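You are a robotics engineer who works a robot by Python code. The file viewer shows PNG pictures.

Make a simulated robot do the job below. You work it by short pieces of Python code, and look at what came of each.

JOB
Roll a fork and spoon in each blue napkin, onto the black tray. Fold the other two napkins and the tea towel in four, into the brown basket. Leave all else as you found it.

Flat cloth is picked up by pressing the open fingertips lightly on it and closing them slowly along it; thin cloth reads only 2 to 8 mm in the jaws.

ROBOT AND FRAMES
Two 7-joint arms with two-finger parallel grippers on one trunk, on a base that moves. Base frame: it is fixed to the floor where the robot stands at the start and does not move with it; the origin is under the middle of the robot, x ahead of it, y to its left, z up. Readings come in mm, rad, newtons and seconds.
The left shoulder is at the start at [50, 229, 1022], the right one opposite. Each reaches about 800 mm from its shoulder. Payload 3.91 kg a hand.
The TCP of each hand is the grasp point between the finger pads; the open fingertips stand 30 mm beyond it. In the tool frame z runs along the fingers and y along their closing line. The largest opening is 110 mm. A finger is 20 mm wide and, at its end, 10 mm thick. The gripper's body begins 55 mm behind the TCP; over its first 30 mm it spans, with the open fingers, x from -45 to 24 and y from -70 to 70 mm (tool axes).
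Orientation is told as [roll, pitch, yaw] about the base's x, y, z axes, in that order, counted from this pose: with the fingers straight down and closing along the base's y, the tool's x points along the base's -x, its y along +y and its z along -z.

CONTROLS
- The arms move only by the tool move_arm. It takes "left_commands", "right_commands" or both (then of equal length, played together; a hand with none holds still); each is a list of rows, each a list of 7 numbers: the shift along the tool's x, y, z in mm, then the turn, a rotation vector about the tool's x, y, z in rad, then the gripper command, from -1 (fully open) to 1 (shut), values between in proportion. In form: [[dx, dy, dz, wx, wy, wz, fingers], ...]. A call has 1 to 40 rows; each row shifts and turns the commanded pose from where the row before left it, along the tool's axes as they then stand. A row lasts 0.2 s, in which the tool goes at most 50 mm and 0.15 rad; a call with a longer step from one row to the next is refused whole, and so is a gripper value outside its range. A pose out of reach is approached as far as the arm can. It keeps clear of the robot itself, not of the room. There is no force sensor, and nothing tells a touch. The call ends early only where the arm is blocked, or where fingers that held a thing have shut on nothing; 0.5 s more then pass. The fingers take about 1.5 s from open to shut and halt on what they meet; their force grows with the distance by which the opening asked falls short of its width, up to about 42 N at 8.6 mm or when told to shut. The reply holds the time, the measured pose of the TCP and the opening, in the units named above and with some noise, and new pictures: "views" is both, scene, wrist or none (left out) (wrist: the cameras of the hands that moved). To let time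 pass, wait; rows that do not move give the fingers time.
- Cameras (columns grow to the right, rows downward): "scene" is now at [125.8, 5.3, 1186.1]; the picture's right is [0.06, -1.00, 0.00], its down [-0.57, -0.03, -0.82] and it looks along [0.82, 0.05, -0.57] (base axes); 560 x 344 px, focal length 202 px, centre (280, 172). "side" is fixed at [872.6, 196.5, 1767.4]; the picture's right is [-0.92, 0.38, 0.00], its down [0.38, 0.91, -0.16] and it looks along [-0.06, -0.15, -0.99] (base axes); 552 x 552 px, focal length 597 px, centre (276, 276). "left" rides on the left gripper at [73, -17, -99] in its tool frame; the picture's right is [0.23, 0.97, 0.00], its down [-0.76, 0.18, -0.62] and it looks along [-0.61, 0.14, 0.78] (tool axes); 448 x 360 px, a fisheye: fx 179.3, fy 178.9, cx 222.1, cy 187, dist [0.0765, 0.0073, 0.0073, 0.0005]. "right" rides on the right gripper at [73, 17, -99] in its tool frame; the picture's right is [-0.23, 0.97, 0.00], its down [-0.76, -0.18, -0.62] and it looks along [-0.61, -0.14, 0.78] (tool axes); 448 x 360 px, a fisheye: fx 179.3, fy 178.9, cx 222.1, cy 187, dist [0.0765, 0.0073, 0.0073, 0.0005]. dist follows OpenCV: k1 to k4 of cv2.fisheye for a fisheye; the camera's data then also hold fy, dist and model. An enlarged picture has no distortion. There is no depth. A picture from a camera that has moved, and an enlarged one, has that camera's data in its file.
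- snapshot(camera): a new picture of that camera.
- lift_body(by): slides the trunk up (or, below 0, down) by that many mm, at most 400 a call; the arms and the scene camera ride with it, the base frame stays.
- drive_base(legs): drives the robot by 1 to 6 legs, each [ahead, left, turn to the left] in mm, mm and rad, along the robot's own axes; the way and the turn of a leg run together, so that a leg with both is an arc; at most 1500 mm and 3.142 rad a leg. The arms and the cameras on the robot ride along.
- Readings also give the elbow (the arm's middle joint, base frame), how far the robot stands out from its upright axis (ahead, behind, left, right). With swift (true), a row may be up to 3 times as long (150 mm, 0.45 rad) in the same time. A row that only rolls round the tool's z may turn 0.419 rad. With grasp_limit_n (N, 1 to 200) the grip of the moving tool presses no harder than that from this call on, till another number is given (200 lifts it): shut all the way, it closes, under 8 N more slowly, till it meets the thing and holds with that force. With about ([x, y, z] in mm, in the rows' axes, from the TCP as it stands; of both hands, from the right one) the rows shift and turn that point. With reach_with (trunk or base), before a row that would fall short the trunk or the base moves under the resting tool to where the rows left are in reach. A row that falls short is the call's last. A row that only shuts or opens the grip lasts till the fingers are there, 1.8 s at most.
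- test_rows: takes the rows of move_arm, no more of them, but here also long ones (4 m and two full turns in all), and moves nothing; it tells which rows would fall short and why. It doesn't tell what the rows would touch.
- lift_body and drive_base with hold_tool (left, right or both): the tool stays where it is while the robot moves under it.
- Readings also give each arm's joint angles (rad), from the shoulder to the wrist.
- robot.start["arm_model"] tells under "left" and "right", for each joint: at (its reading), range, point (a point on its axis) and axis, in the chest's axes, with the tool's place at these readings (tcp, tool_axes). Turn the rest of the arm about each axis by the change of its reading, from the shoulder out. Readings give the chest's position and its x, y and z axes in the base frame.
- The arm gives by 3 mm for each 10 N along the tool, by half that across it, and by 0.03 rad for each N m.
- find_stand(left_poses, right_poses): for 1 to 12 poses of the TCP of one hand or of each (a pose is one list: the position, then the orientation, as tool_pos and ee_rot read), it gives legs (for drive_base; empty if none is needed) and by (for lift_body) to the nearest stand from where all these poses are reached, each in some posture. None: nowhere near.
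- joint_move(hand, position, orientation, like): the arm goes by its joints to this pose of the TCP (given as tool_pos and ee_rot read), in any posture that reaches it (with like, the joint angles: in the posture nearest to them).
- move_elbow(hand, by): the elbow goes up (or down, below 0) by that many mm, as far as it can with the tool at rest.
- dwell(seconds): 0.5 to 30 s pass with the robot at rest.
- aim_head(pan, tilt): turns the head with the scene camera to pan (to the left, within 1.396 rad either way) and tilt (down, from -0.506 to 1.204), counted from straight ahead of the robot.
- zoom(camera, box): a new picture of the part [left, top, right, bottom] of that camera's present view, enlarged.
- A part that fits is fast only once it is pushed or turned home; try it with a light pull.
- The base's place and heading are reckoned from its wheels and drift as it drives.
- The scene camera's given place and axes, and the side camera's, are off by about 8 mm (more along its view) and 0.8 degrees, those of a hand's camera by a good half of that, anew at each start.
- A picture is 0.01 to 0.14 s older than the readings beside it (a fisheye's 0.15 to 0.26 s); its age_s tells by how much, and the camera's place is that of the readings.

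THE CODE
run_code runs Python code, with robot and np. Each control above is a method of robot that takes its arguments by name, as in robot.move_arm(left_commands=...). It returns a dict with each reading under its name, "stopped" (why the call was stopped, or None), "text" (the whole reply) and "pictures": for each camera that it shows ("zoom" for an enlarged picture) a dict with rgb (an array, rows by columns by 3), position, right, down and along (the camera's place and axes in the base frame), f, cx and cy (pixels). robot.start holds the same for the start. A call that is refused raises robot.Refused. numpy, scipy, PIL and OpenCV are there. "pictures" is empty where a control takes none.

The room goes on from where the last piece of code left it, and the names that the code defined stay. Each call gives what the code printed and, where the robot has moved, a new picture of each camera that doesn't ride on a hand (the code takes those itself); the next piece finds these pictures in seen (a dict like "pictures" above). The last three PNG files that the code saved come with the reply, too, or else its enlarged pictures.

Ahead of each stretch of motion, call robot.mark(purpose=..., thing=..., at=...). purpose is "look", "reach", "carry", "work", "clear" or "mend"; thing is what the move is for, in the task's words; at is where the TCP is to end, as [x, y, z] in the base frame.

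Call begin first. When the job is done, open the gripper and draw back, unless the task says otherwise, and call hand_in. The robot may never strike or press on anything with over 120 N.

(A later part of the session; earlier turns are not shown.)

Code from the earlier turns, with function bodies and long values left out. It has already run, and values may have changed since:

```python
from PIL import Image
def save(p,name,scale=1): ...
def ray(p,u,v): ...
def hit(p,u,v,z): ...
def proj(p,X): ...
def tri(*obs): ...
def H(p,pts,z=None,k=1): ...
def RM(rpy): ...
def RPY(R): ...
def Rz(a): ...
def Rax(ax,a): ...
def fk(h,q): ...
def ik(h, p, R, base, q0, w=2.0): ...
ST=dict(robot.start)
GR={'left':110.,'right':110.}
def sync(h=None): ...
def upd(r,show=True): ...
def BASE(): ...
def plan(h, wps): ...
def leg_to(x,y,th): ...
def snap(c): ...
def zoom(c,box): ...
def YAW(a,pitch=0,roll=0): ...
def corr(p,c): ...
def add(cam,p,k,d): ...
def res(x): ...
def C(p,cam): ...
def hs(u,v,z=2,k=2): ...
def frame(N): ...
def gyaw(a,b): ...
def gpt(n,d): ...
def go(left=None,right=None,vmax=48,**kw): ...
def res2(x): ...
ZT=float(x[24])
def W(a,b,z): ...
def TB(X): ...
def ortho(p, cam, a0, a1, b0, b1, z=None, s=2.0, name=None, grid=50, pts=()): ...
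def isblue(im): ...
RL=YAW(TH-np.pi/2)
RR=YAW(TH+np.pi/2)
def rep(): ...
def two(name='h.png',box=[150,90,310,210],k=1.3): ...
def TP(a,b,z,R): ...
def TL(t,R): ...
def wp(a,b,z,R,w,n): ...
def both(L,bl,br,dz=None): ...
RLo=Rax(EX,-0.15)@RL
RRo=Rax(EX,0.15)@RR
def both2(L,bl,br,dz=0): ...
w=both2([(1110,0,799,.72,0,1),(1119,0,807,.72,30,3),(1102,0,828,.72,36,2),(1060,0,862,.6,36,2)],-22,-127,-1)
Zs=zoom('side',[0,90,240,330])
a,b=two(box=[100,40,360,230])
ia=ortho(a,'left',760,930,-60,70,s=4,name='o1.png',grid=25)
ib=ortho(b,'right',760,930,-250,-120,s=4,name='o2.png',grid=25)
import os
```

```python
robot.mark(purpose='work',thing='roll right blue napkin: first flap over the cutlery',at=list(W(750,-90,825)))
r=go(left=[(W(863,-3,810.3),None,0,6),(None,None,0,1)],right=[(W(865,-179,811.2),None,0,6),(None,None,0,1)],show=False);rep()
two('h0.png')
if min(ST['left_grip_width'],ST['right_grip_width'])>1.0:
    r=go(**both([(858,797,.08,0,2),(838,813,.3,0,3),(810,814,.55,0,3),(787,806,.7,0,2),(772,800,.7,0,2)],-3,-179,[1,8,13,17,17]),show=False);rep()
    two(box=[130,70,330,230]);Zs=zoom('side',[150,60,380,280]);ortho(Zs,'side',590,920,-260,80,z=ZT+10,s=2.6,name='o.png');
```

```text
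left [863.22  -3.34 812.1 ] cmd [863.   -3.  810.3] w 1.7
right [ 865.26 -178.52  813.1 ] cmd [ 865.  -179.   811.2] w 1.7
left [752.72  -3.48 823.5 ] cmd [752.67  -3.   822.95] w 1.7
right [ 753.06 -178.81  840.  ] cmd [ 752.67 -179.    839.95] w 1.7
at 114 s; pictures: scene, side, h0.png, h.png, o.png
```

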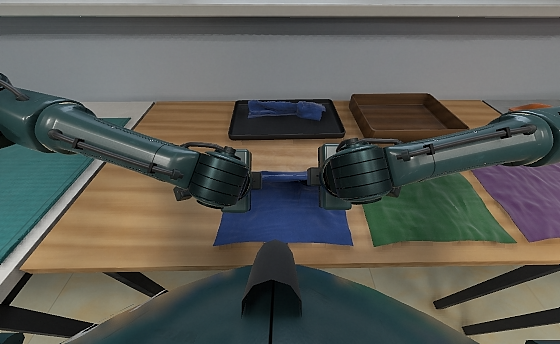

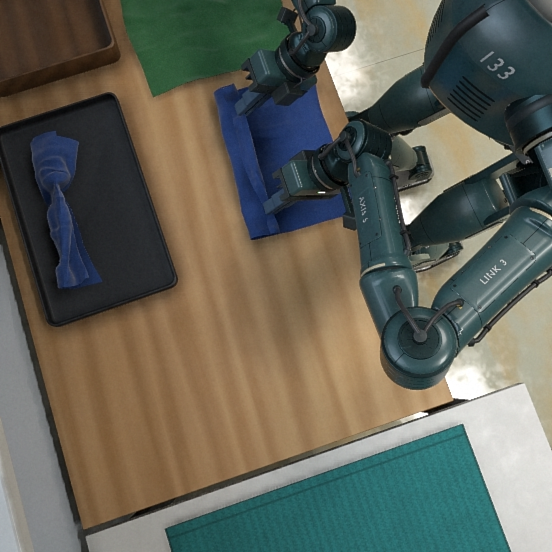

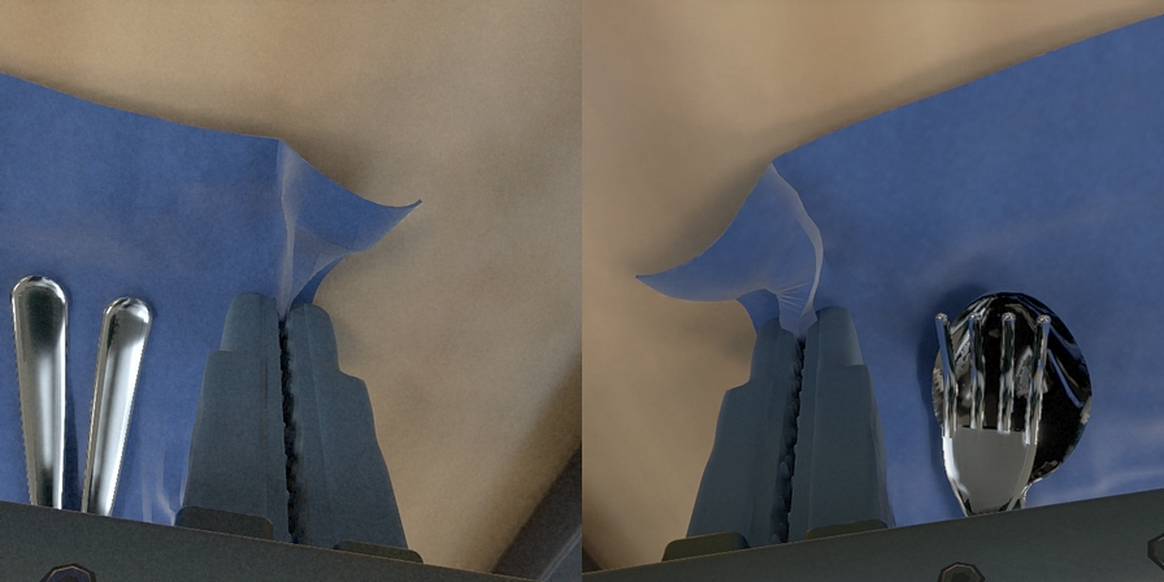

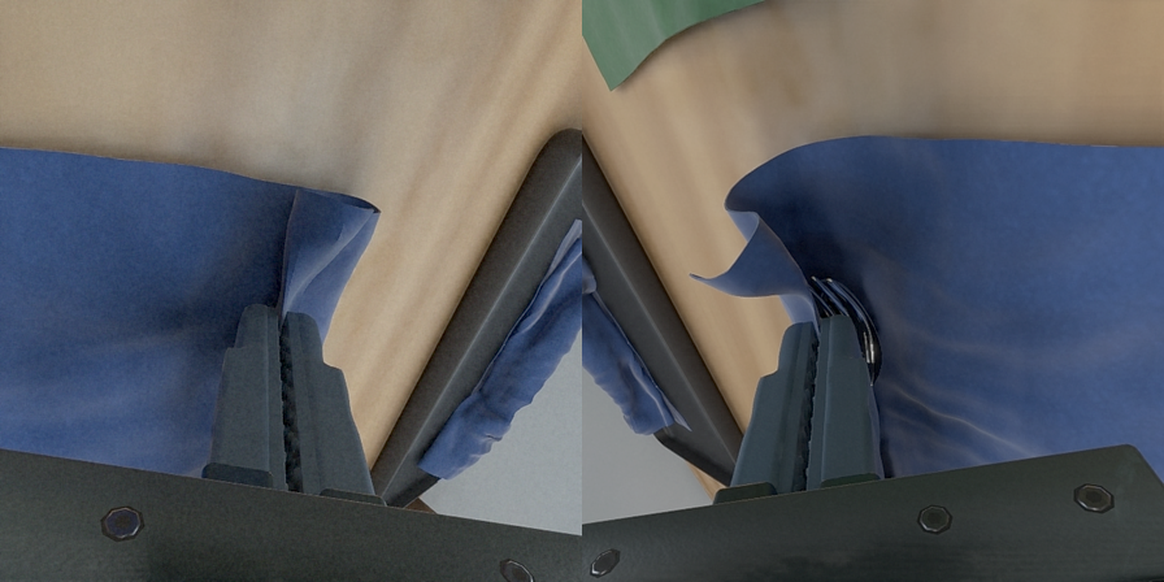

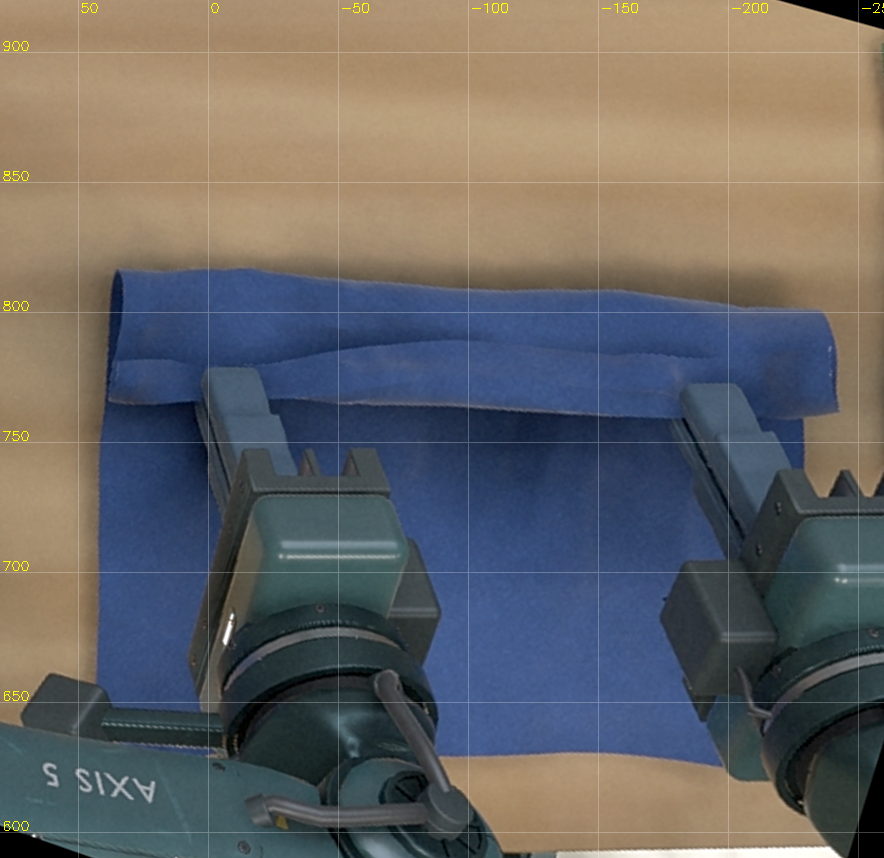

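```python
robot.mark(purpose='reach',thing='near edge of right blue napkin',at=list(W(652,-90,812)))
r=go(**both([(777,806,.7,20,2),(757,820,.7,26,2),(705,830,.35,27,3),(654,822,0,27,3)],-3,-179,[16,13,5,0]),show=False);rep()
a,b=two(box=[100,40,400,260]);Zs=zoom('side',[150,60,380,280]);ortho(Zs,'side',590,920,-260,80,z=ZT+6,s=2.6,name='o.png');
ia=ortho(a,'left',600,700,-60,70,s=4);ib=ortho(b,'right',600,700,-250,-120,s=4)
for im,b1,bs in((ia,70,(30,20,10,0)),(ib,-120,(-215,-205,-195,-185))):
    m=isblue(im)
    for bb in bs: i=np.where(m[:,int((b1-bb)*4)])[0];print(bb,700-i.max()/4)
```

```text
left [654.07  -3.81 853.3 ] cmd [654.  -3. 852.] w 25.8
right [ 653.71 -178.99  852.5 ] cmd [ 654. -179.  852.] w 26.5
30 623.5
20 625.25
10 627.25
0 629.0
-215 625.75
-205 626.5
-195 627.5
-185 629.25
at 117 s; pictures: scene, side, h.png, o.png
```

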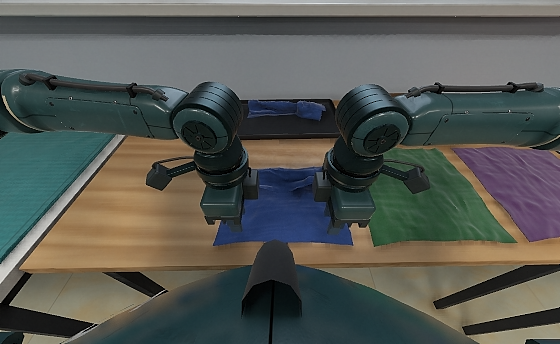

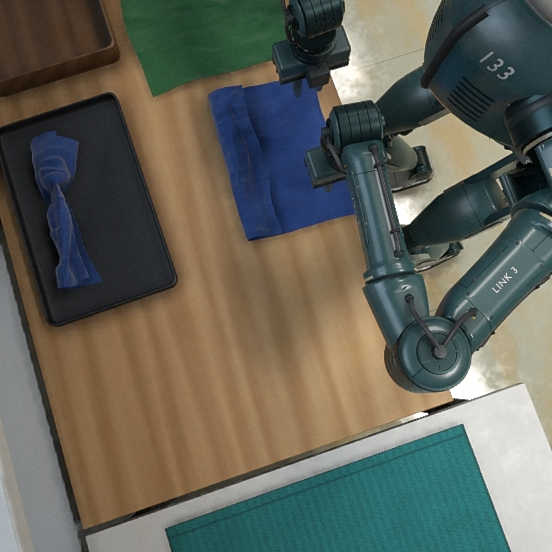

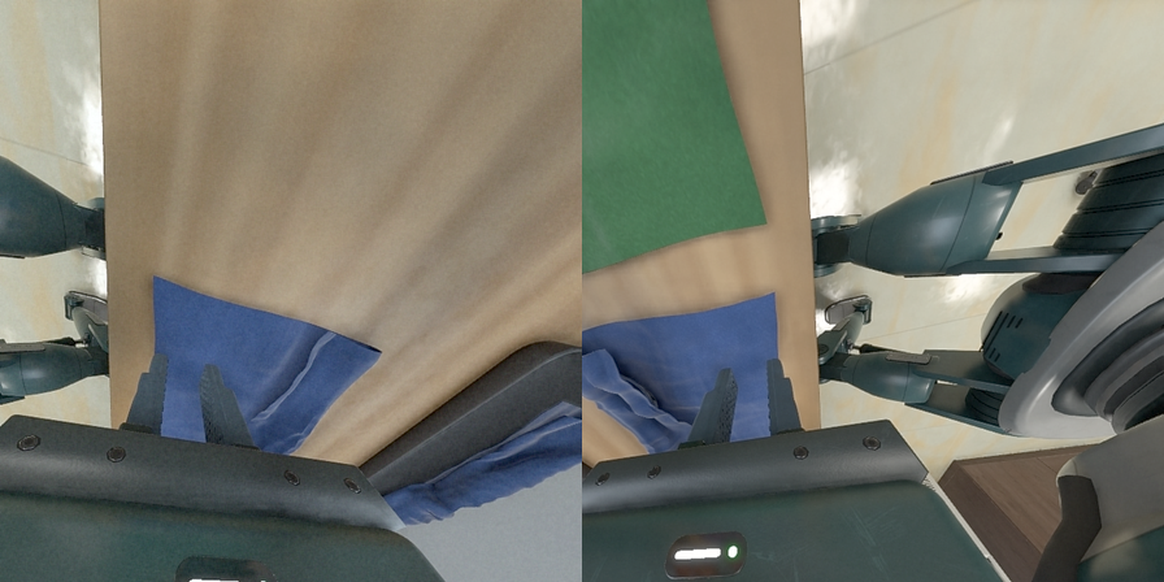

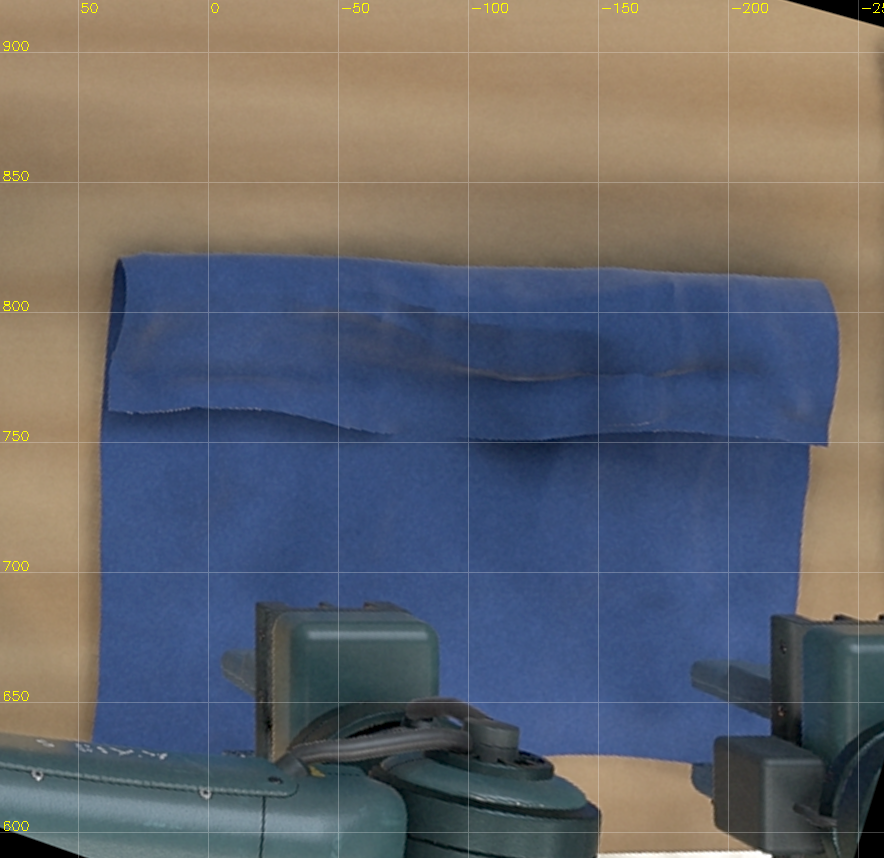

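```python
r=go(left=[(W(650,-2,818),None,27,2),(W(650,-2,810.5),None,27,3)],right=[(W(650.5,-178,819),None,27,2),(W(650.5,-178,811),None,27,3)],show=False);rep()
robot.mark(purpose='work',thing='roll right blue napkin: wrap the tail round the bundle',at=list(W(868,-90,830)))
r=go(left=[(W(660,-2,810.3),None,0,6),(None,None,0,1)],right=[(W(660.5,-178,811),None,0,6),(None,None,0,1)],show=False);rep()
two('h0.png')
if min(ST['left_grip_width'],ST['right_grip_width'])>1.0:
    r=go(**both([(664,802,0,0,2),(692,838,-.1,0,2),(752,856,-.25,0,3),(815,836,-.4,0,3),(856,804,-.42,0,3)],-3,-177,[0,0,0,3,5]),show=False);rep()
    two(box=[130,70,330,230]);save(zoom('scene',[215,130,365,220]),'z2.png',1.8)
```

```text
left [649.89  -2.97 812.1 ] cmd [650.   -2.  810.5] w 25.8
right [ 650.42 -178.07  811.8 ] cmd [ 650.5 -178.   811. ] w 26.5
left [660.    -2.69 812.3 ] cmd [660.   -2.  810.3] w 1.7
right [ 660.03 -177.84  812.1 ] cmd [ 660.5 -178.   811. ] w 1.7
left [868.19  -4.01 832.2 ] cmd [868.23  -3.   831.39] w 1.7
right [ 869.03 -176.88  836.6 ] cmd [ 868.23 -177.    836.39] w 1.7
at 124 s; pictures: scene, side, h0.png, h.png, z2.png
```

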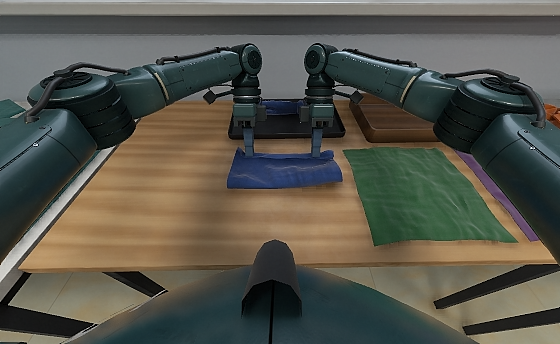

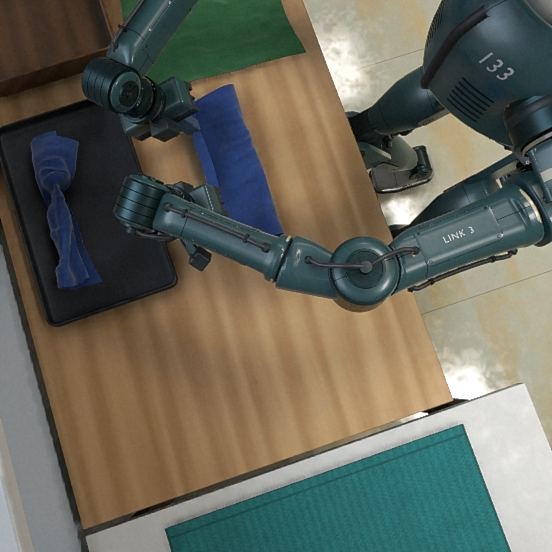

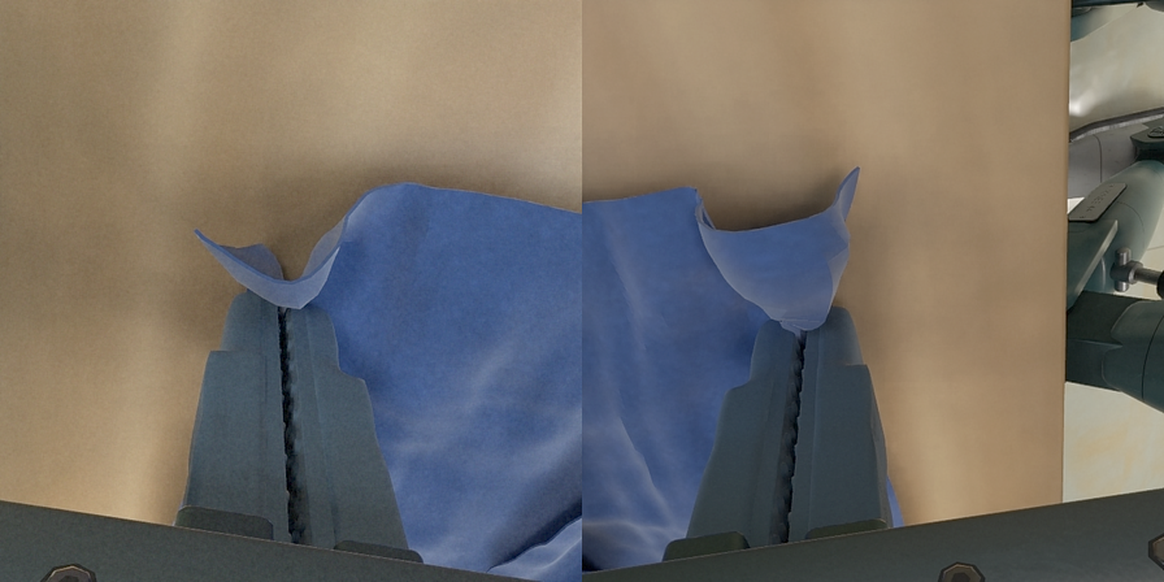

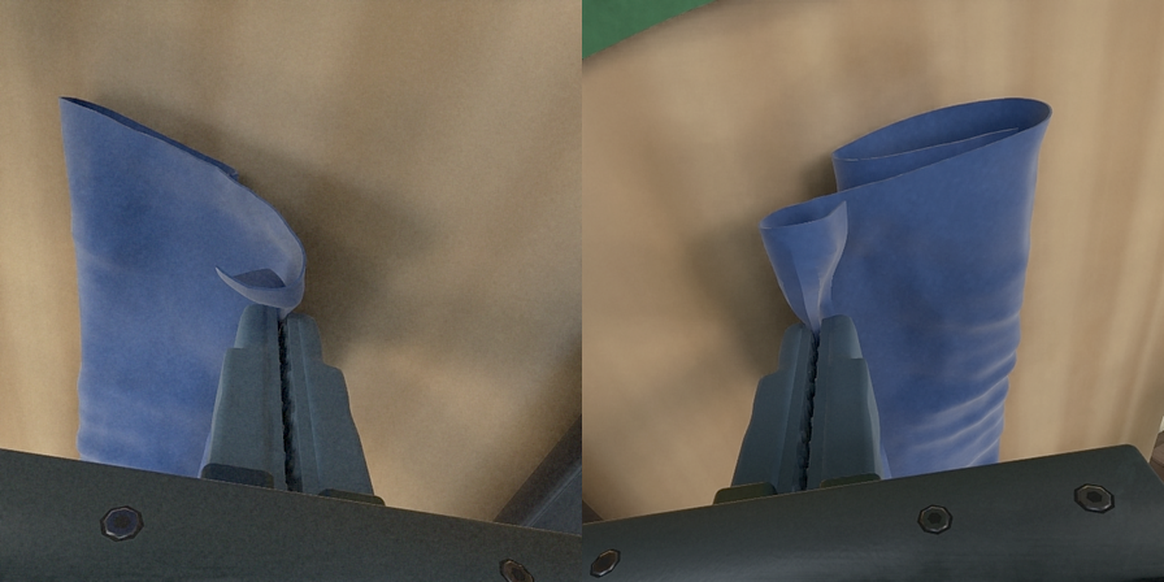

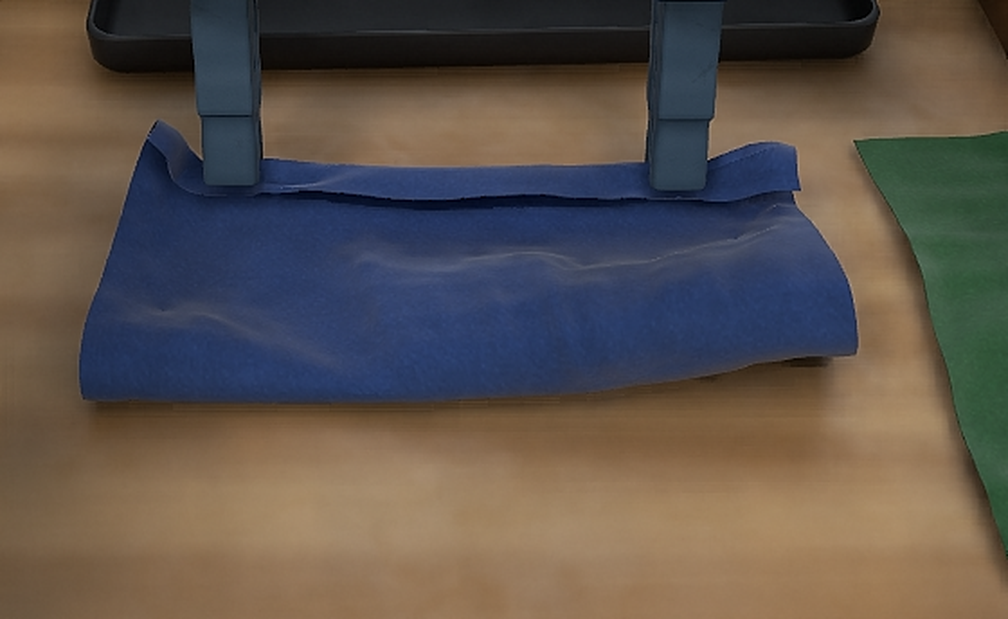

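```python
robot.mark(purpose='reach',thing='right blue napkin bundle',at=list(W(797,-95,814)))
w=both([(852,807,-.38,20,2),(864,826,-.27,28,2)],-3,-177,[4,4])
w['left']+=[wp(840,-20,846,RL,60,2),wp(800,-32,840,RLo,80,2)];w['right']+=[wp(840,-168,848,RR,60,2),wp(800,-160,842,RRo,80,2)]
r=go(**w,show=False);rep()
a,b=two(box=[110,30,350,230]);Z7=zoom('scene',[215,130,365,220]);save(Z7,'z2.png',1.8)
ia=ortho(a,'left',720,920,-70,70,z=ZT+5,s=3.5,name='o1.png',grid=25);ib=ortho(b,'right',720,920,-260,-120,z=ZT+8,s=3.5,name='o2.png',grid=25)
def join():
    Image.fromarray(np.hstack([np.array(Image.open('o1.png')),np.array(Image.open('o2.png'))])).save('o.png');os.remove('o1.png');os.remove('o2.png')
join()
```

```text
left [800.51 -27.95 870.8 ] cmd [800.   -27.52 869.66] w 80.2
right [ 800.22 -164.68  872.2 ] cmd [ 800.   -164.48  871.66] w 79.9
at 126 s; pictures: scene, side, h.png, z2.png, o.png
```

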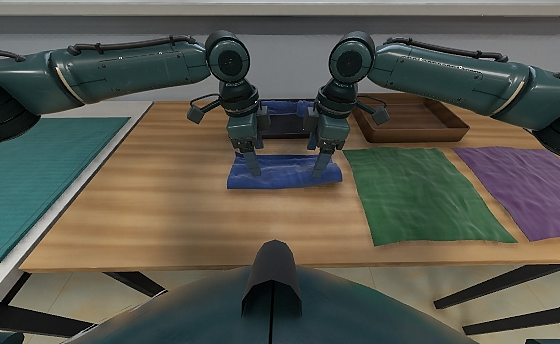

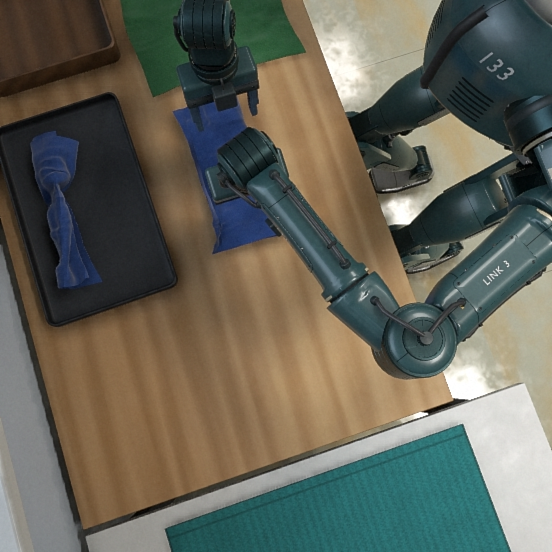

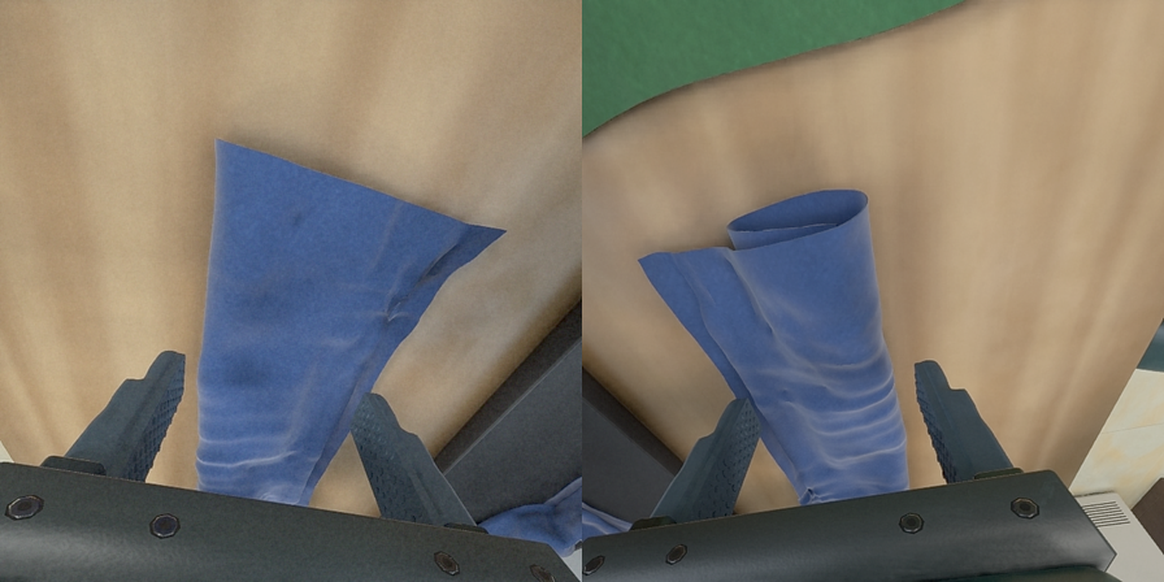

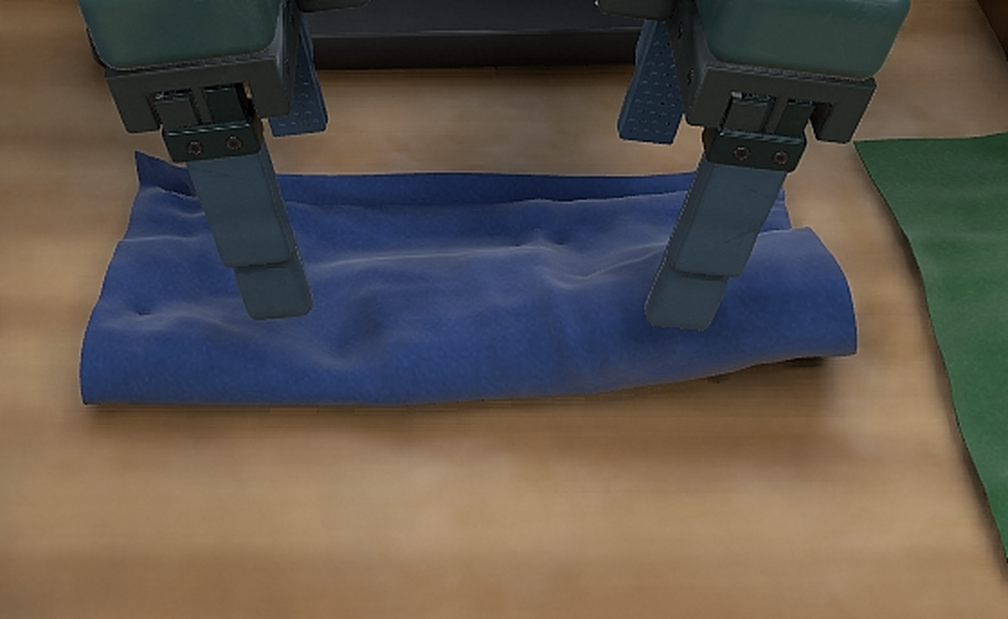

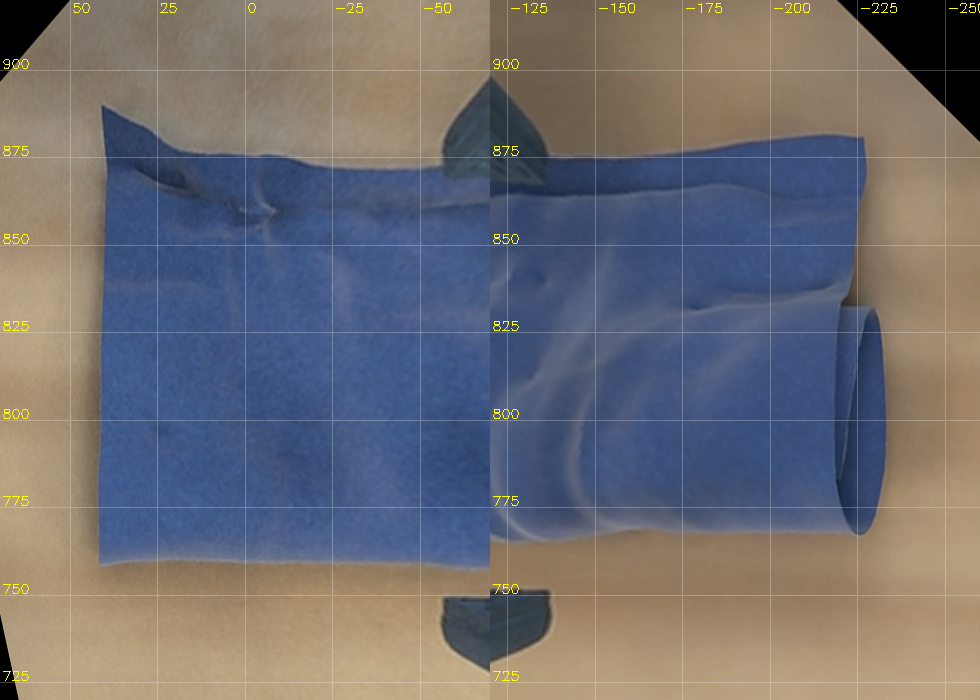

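```python
r=go(left=[wp(794,-38,806,RLo,80,2),wp(794,-38,790,RLo,80,1),wp(794,-38,784,RLo,80,2)],right=[wp(798,-160,808,RRo,80,2),wp(798,-160,790,RRo,80,1),wp(798,-160,784.4,RRo,80,2)],show=False);rep()
robot.mark(purpose='work',thing='roll right blue napkin: gather the roll',at=list(W(797,-100,814)))
r=go(left=[wp(797,-38,783.8,RLo,40,5),wp(797,-38,783.8,RLo,0,6),wp(797,-38,783.8,RLo,0,1)],right=[wp(798,-160,784.2,RRo,40,5),wp(798,-160,784.2,RRo,0,6),wp(798,-160,784.2,RRo,0,1)],show=False,grasp_limit_n=12);rep()
two(box=[120,40,340,230]);save(zoom('scene',[215,130,365,220]),'z2.png',1.8)
```

```text
left [794.72 -34.17 813.8 ] cmd [794.   -33.52 813.66] w 80.2
right [ 798.3  -164.55  814.  ] cmd [ 798.   -164.48  814.06] w 79.9
STOPPED t: 132.7
left_tool_pos: [791.7, -102.7, 814.1]
left_ee_rot: [-0.002, -0.148, -1.655]
left_grip_width: 26.5
left_joint angles: [1.55, 0.459, -1.618, 1.705, 1.593, -1.377, -0.332]
left_elbow: [704.0, 211.0, 1019.0]
right_tool_pos: [780.9, -232.5, 814.0]
right_ee_rot: [0.003, -0.15, 1.489]
right_grip_width: 25.2
right_joint angles: [1.496, 0.592, -1.552, 1.77, 1.566, -1.424, -0.398]
right_elbow: [624.1, -518.0, 1006.0]
left joints allow a turn about the tool's z of: [2.618, -3.316]
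right joints allow a turn about the tool's z of: [3.316, -2.443]
trunk travel left (down, up): [-246.0, 257.0]
robot
left [797.61 -33.92 814.1 ] cmd [797.   -33.52 813.46] w 26.5
right [ 798.07 -164.17  814.  ] cmd [ 798.   -164.48  813.86] w 25.2
at 133 s; pictures: scene, side, h.png, z2.png
```

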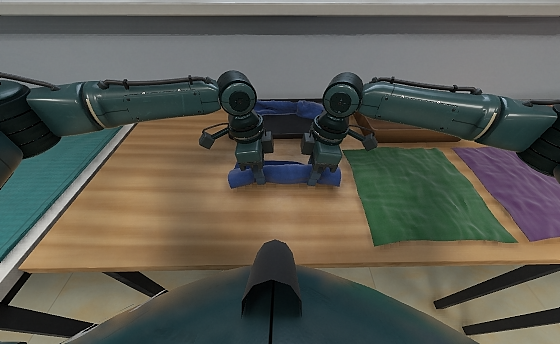

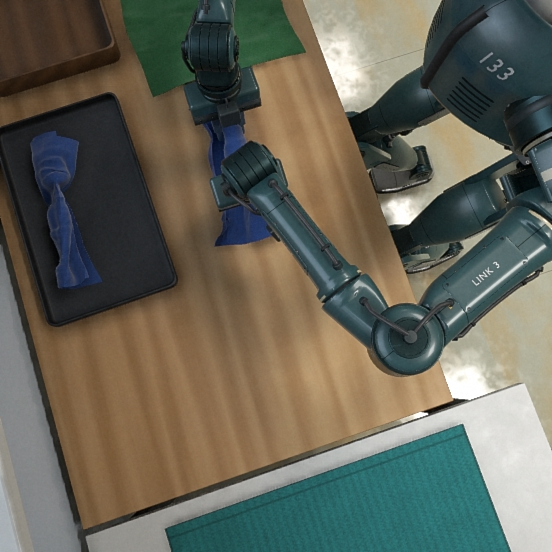

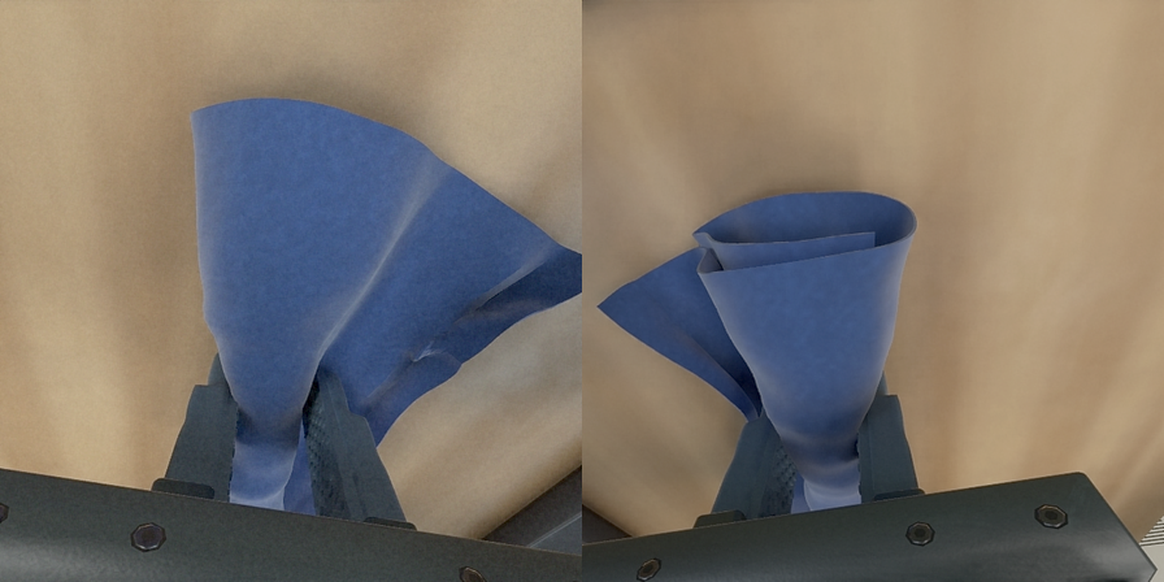

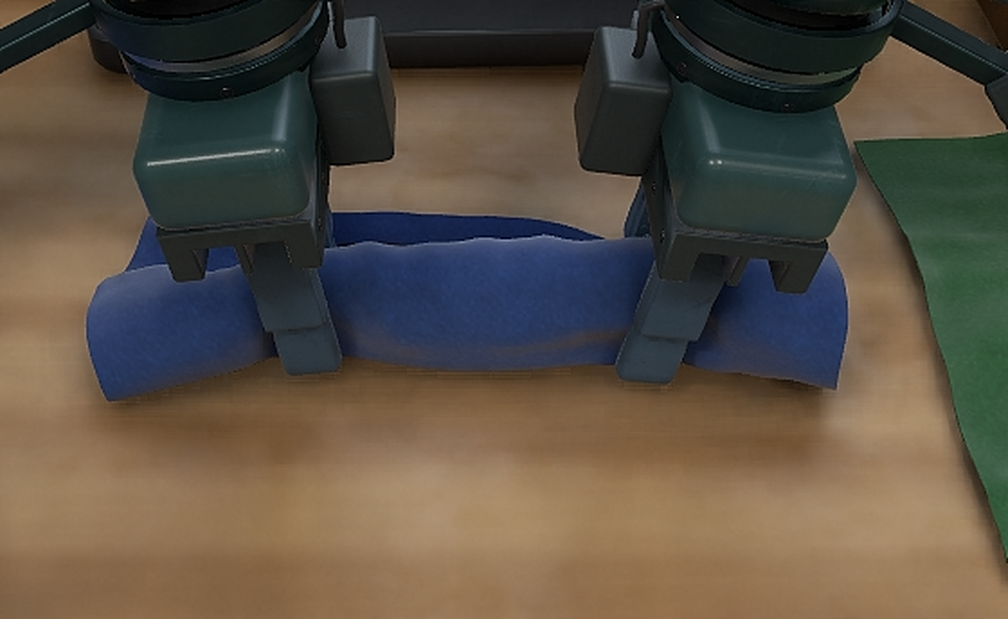

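```python
print(r['stopped']);print(r['text'][550:])
```

```text
stopped in row 7 (right hand): the held thing left the tool; the commanded pose is now the measured one
runk travel left (down, up): [-246.0, 257.0]
robot x, y, heading: [337.8, -110.2, -0.084]
stands out: [510.0, 300.0, 410.0, 440.0]
chest position: [339.4, -108.1, 1025.5]
chest axes: [[0.9966, -0.083, 0.0], [0.083, 0.9966, 0.0], [0.0, 0.0, 1.0]]
head pan, tilt: [0.002, 0.798]
stopped in row 7 (right hand): the held thing left the tool; the commanded pose is now the measured one
at 133 s; pictures: none, as the robot has not moved
```

```python
sync();GR['left']=GR['right']=26.
r=go(left=[wp(797,-38,783.8,RLo,0,4),wp(797,-38,783.8,RLo,0,1)],right=[wp(798,-160,784.2,RRo,0,4),wp(798,-160,784.2,RRo,0,1)],show=False,grasp_limit_n=12);rep();print(r['stopped'])
two(box=[120,40,340,230]);save(zoom('scene',[215,130,365,220]),'z2.png',1.8)
```

```text
left [796.41 -33.92 814.2 ] cmd [797.   -33.52 813.46] w 12.2
right [ 798.94 -163.79  814.5 ] cmd [ 798.   -164.48  813.86] w 19.0
None
at 134 s; pictures: scene, side, h.png, z2.png
```

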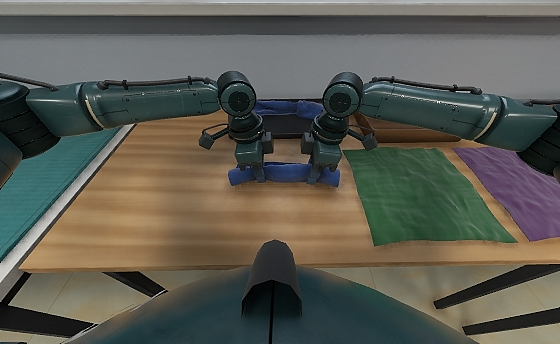

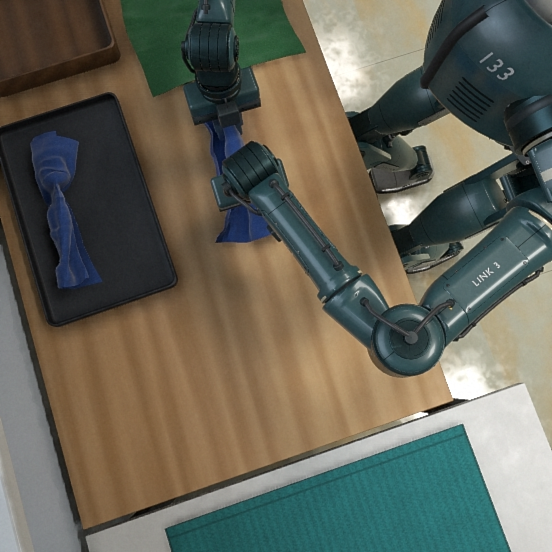

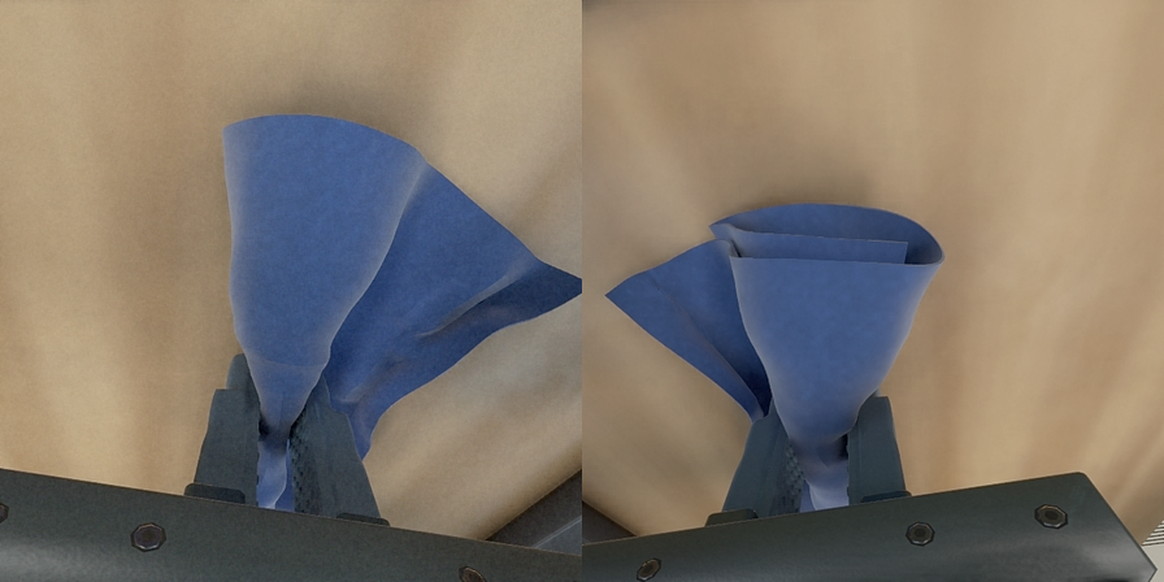

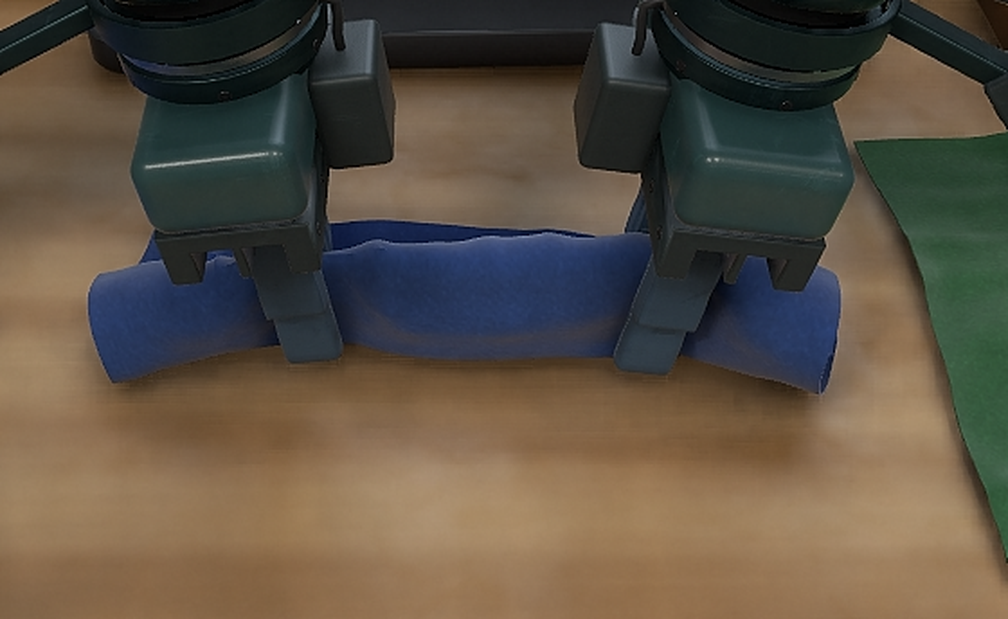

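```python
robot.mark(purpose='carry',thing='right roll onto the black tray',at=list(W(1005,-110,822)))
w=both2([(800,12,803,0,0,2),(835,8,838,0,0,3),(905,2,822,.05,0,3),(960,0,815,.12,0,2),(998,0,809,.24,0,2),(1016,0,797,.3,0,2)],-50,-172,1)
go(**w,test=True);r=go(**w,show=False);rep();print(r['stopped'])
two(box=[110,20,350,230]);Zs=zoom('side',[0,90,240,330]);ortho(Zs,'side',930,1200,-310,100,z=ZT+12,s=2.4,name='o.png');save(zoom('scene',[215,85,355,155]),'z2.png',1.8)
```

```text
left_commands 14 max step 27.7 0.06
right_commands 14 max step 27.7 0.06
every row is in reach
left [1007.4   -45.54  826.  ] cmd [1007.23  -45.52  825.34] w 7.8
right [1008.01 -176.48  826.6 ] cmd [1007.23 -176.48  826.34] w 18.0
None
at 137 s; pictures: scene, side, h.png, o.png, z2.png
```

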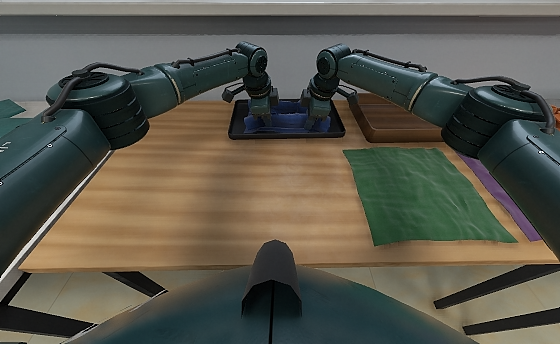

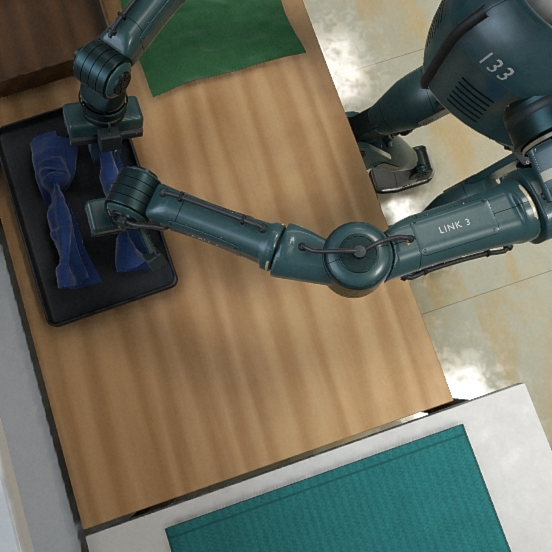

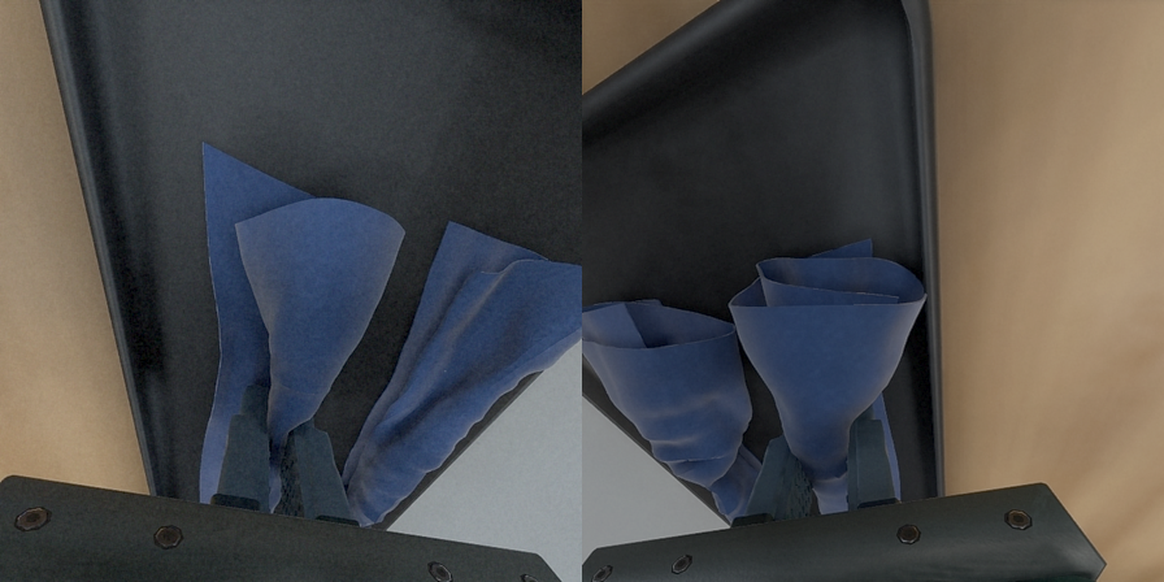

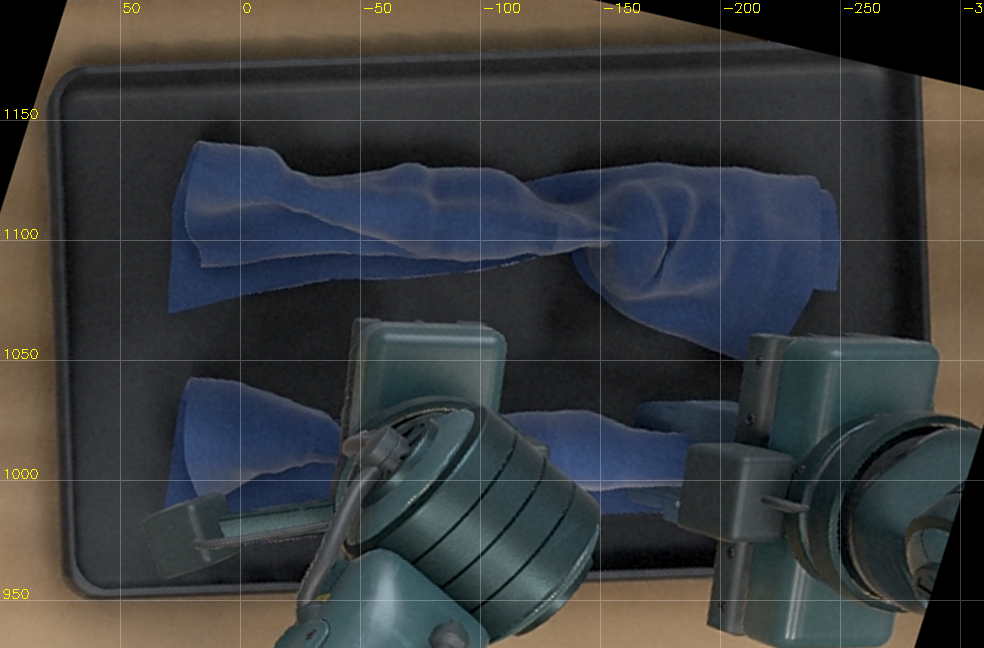

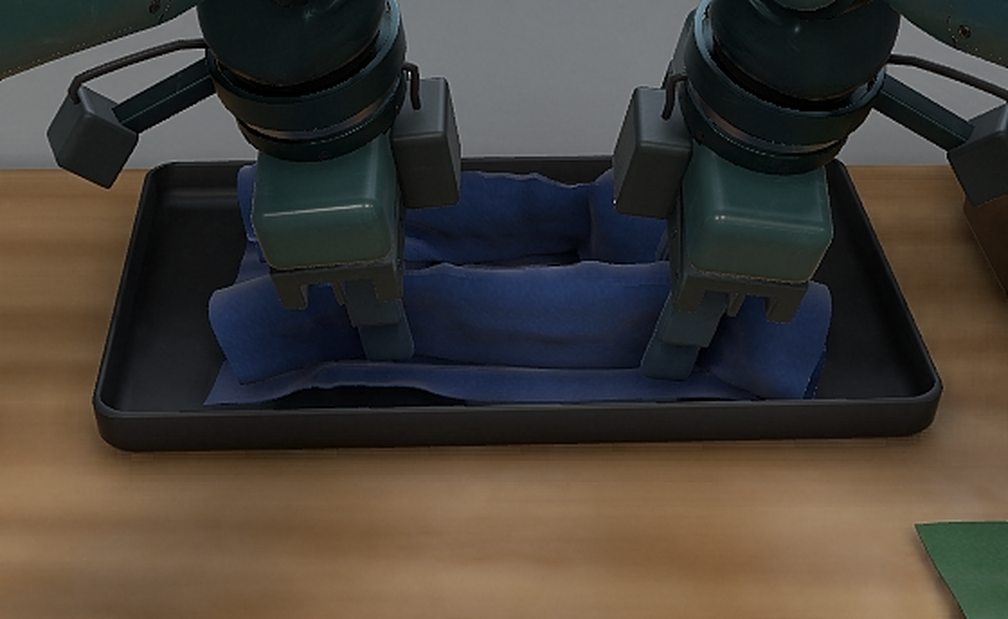

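```python
robot.mark(purpose='clear',thing='right roll on the black tray',at=list(W(940,-110,905)))
w=both2([(1017,0,795,.3,0,1),(1019,0,799,.3,44,4),(1010,0,828,.3,48,2)],-50,-172,1)
w['left']+=[wp(975,10,868,TL(.25,RLo),40,3)];w['right']+=[wp(975,-235,868,TL(.25,RRo),40,3)]
r=go(**w,show=False,grasp_limit_n=200);rep();print(r['stopped'])
a=zoom('left',[230,110,380,240]);b=zoom('right',[70,110,220,240]);im=np.hstack([a['rgb'],b['rgb']]);save({'rgb':np.clip(255*(im/255.)**0.55,0,255)},'h.png',1.4)
Zs=zoom('side',[0,90,240,330]);ortho(Zs,'side',930,1200,-310,100,z=ZT+12,s=2.4,name='o.png');save(zoom('scene',[215,85,355,155]),'z2.png',1.8)
```

```text
left [967.51  13.94 896.9 ] cmd [967.66  14.48 896.74] w 39.8
right [ 967.88 -239.18  896.8 ] cmd [ 967.66 -239.48  896.74] w 39.4
None
at 140 s; pictures: scene, side, h.png, o.png, z2.png
```

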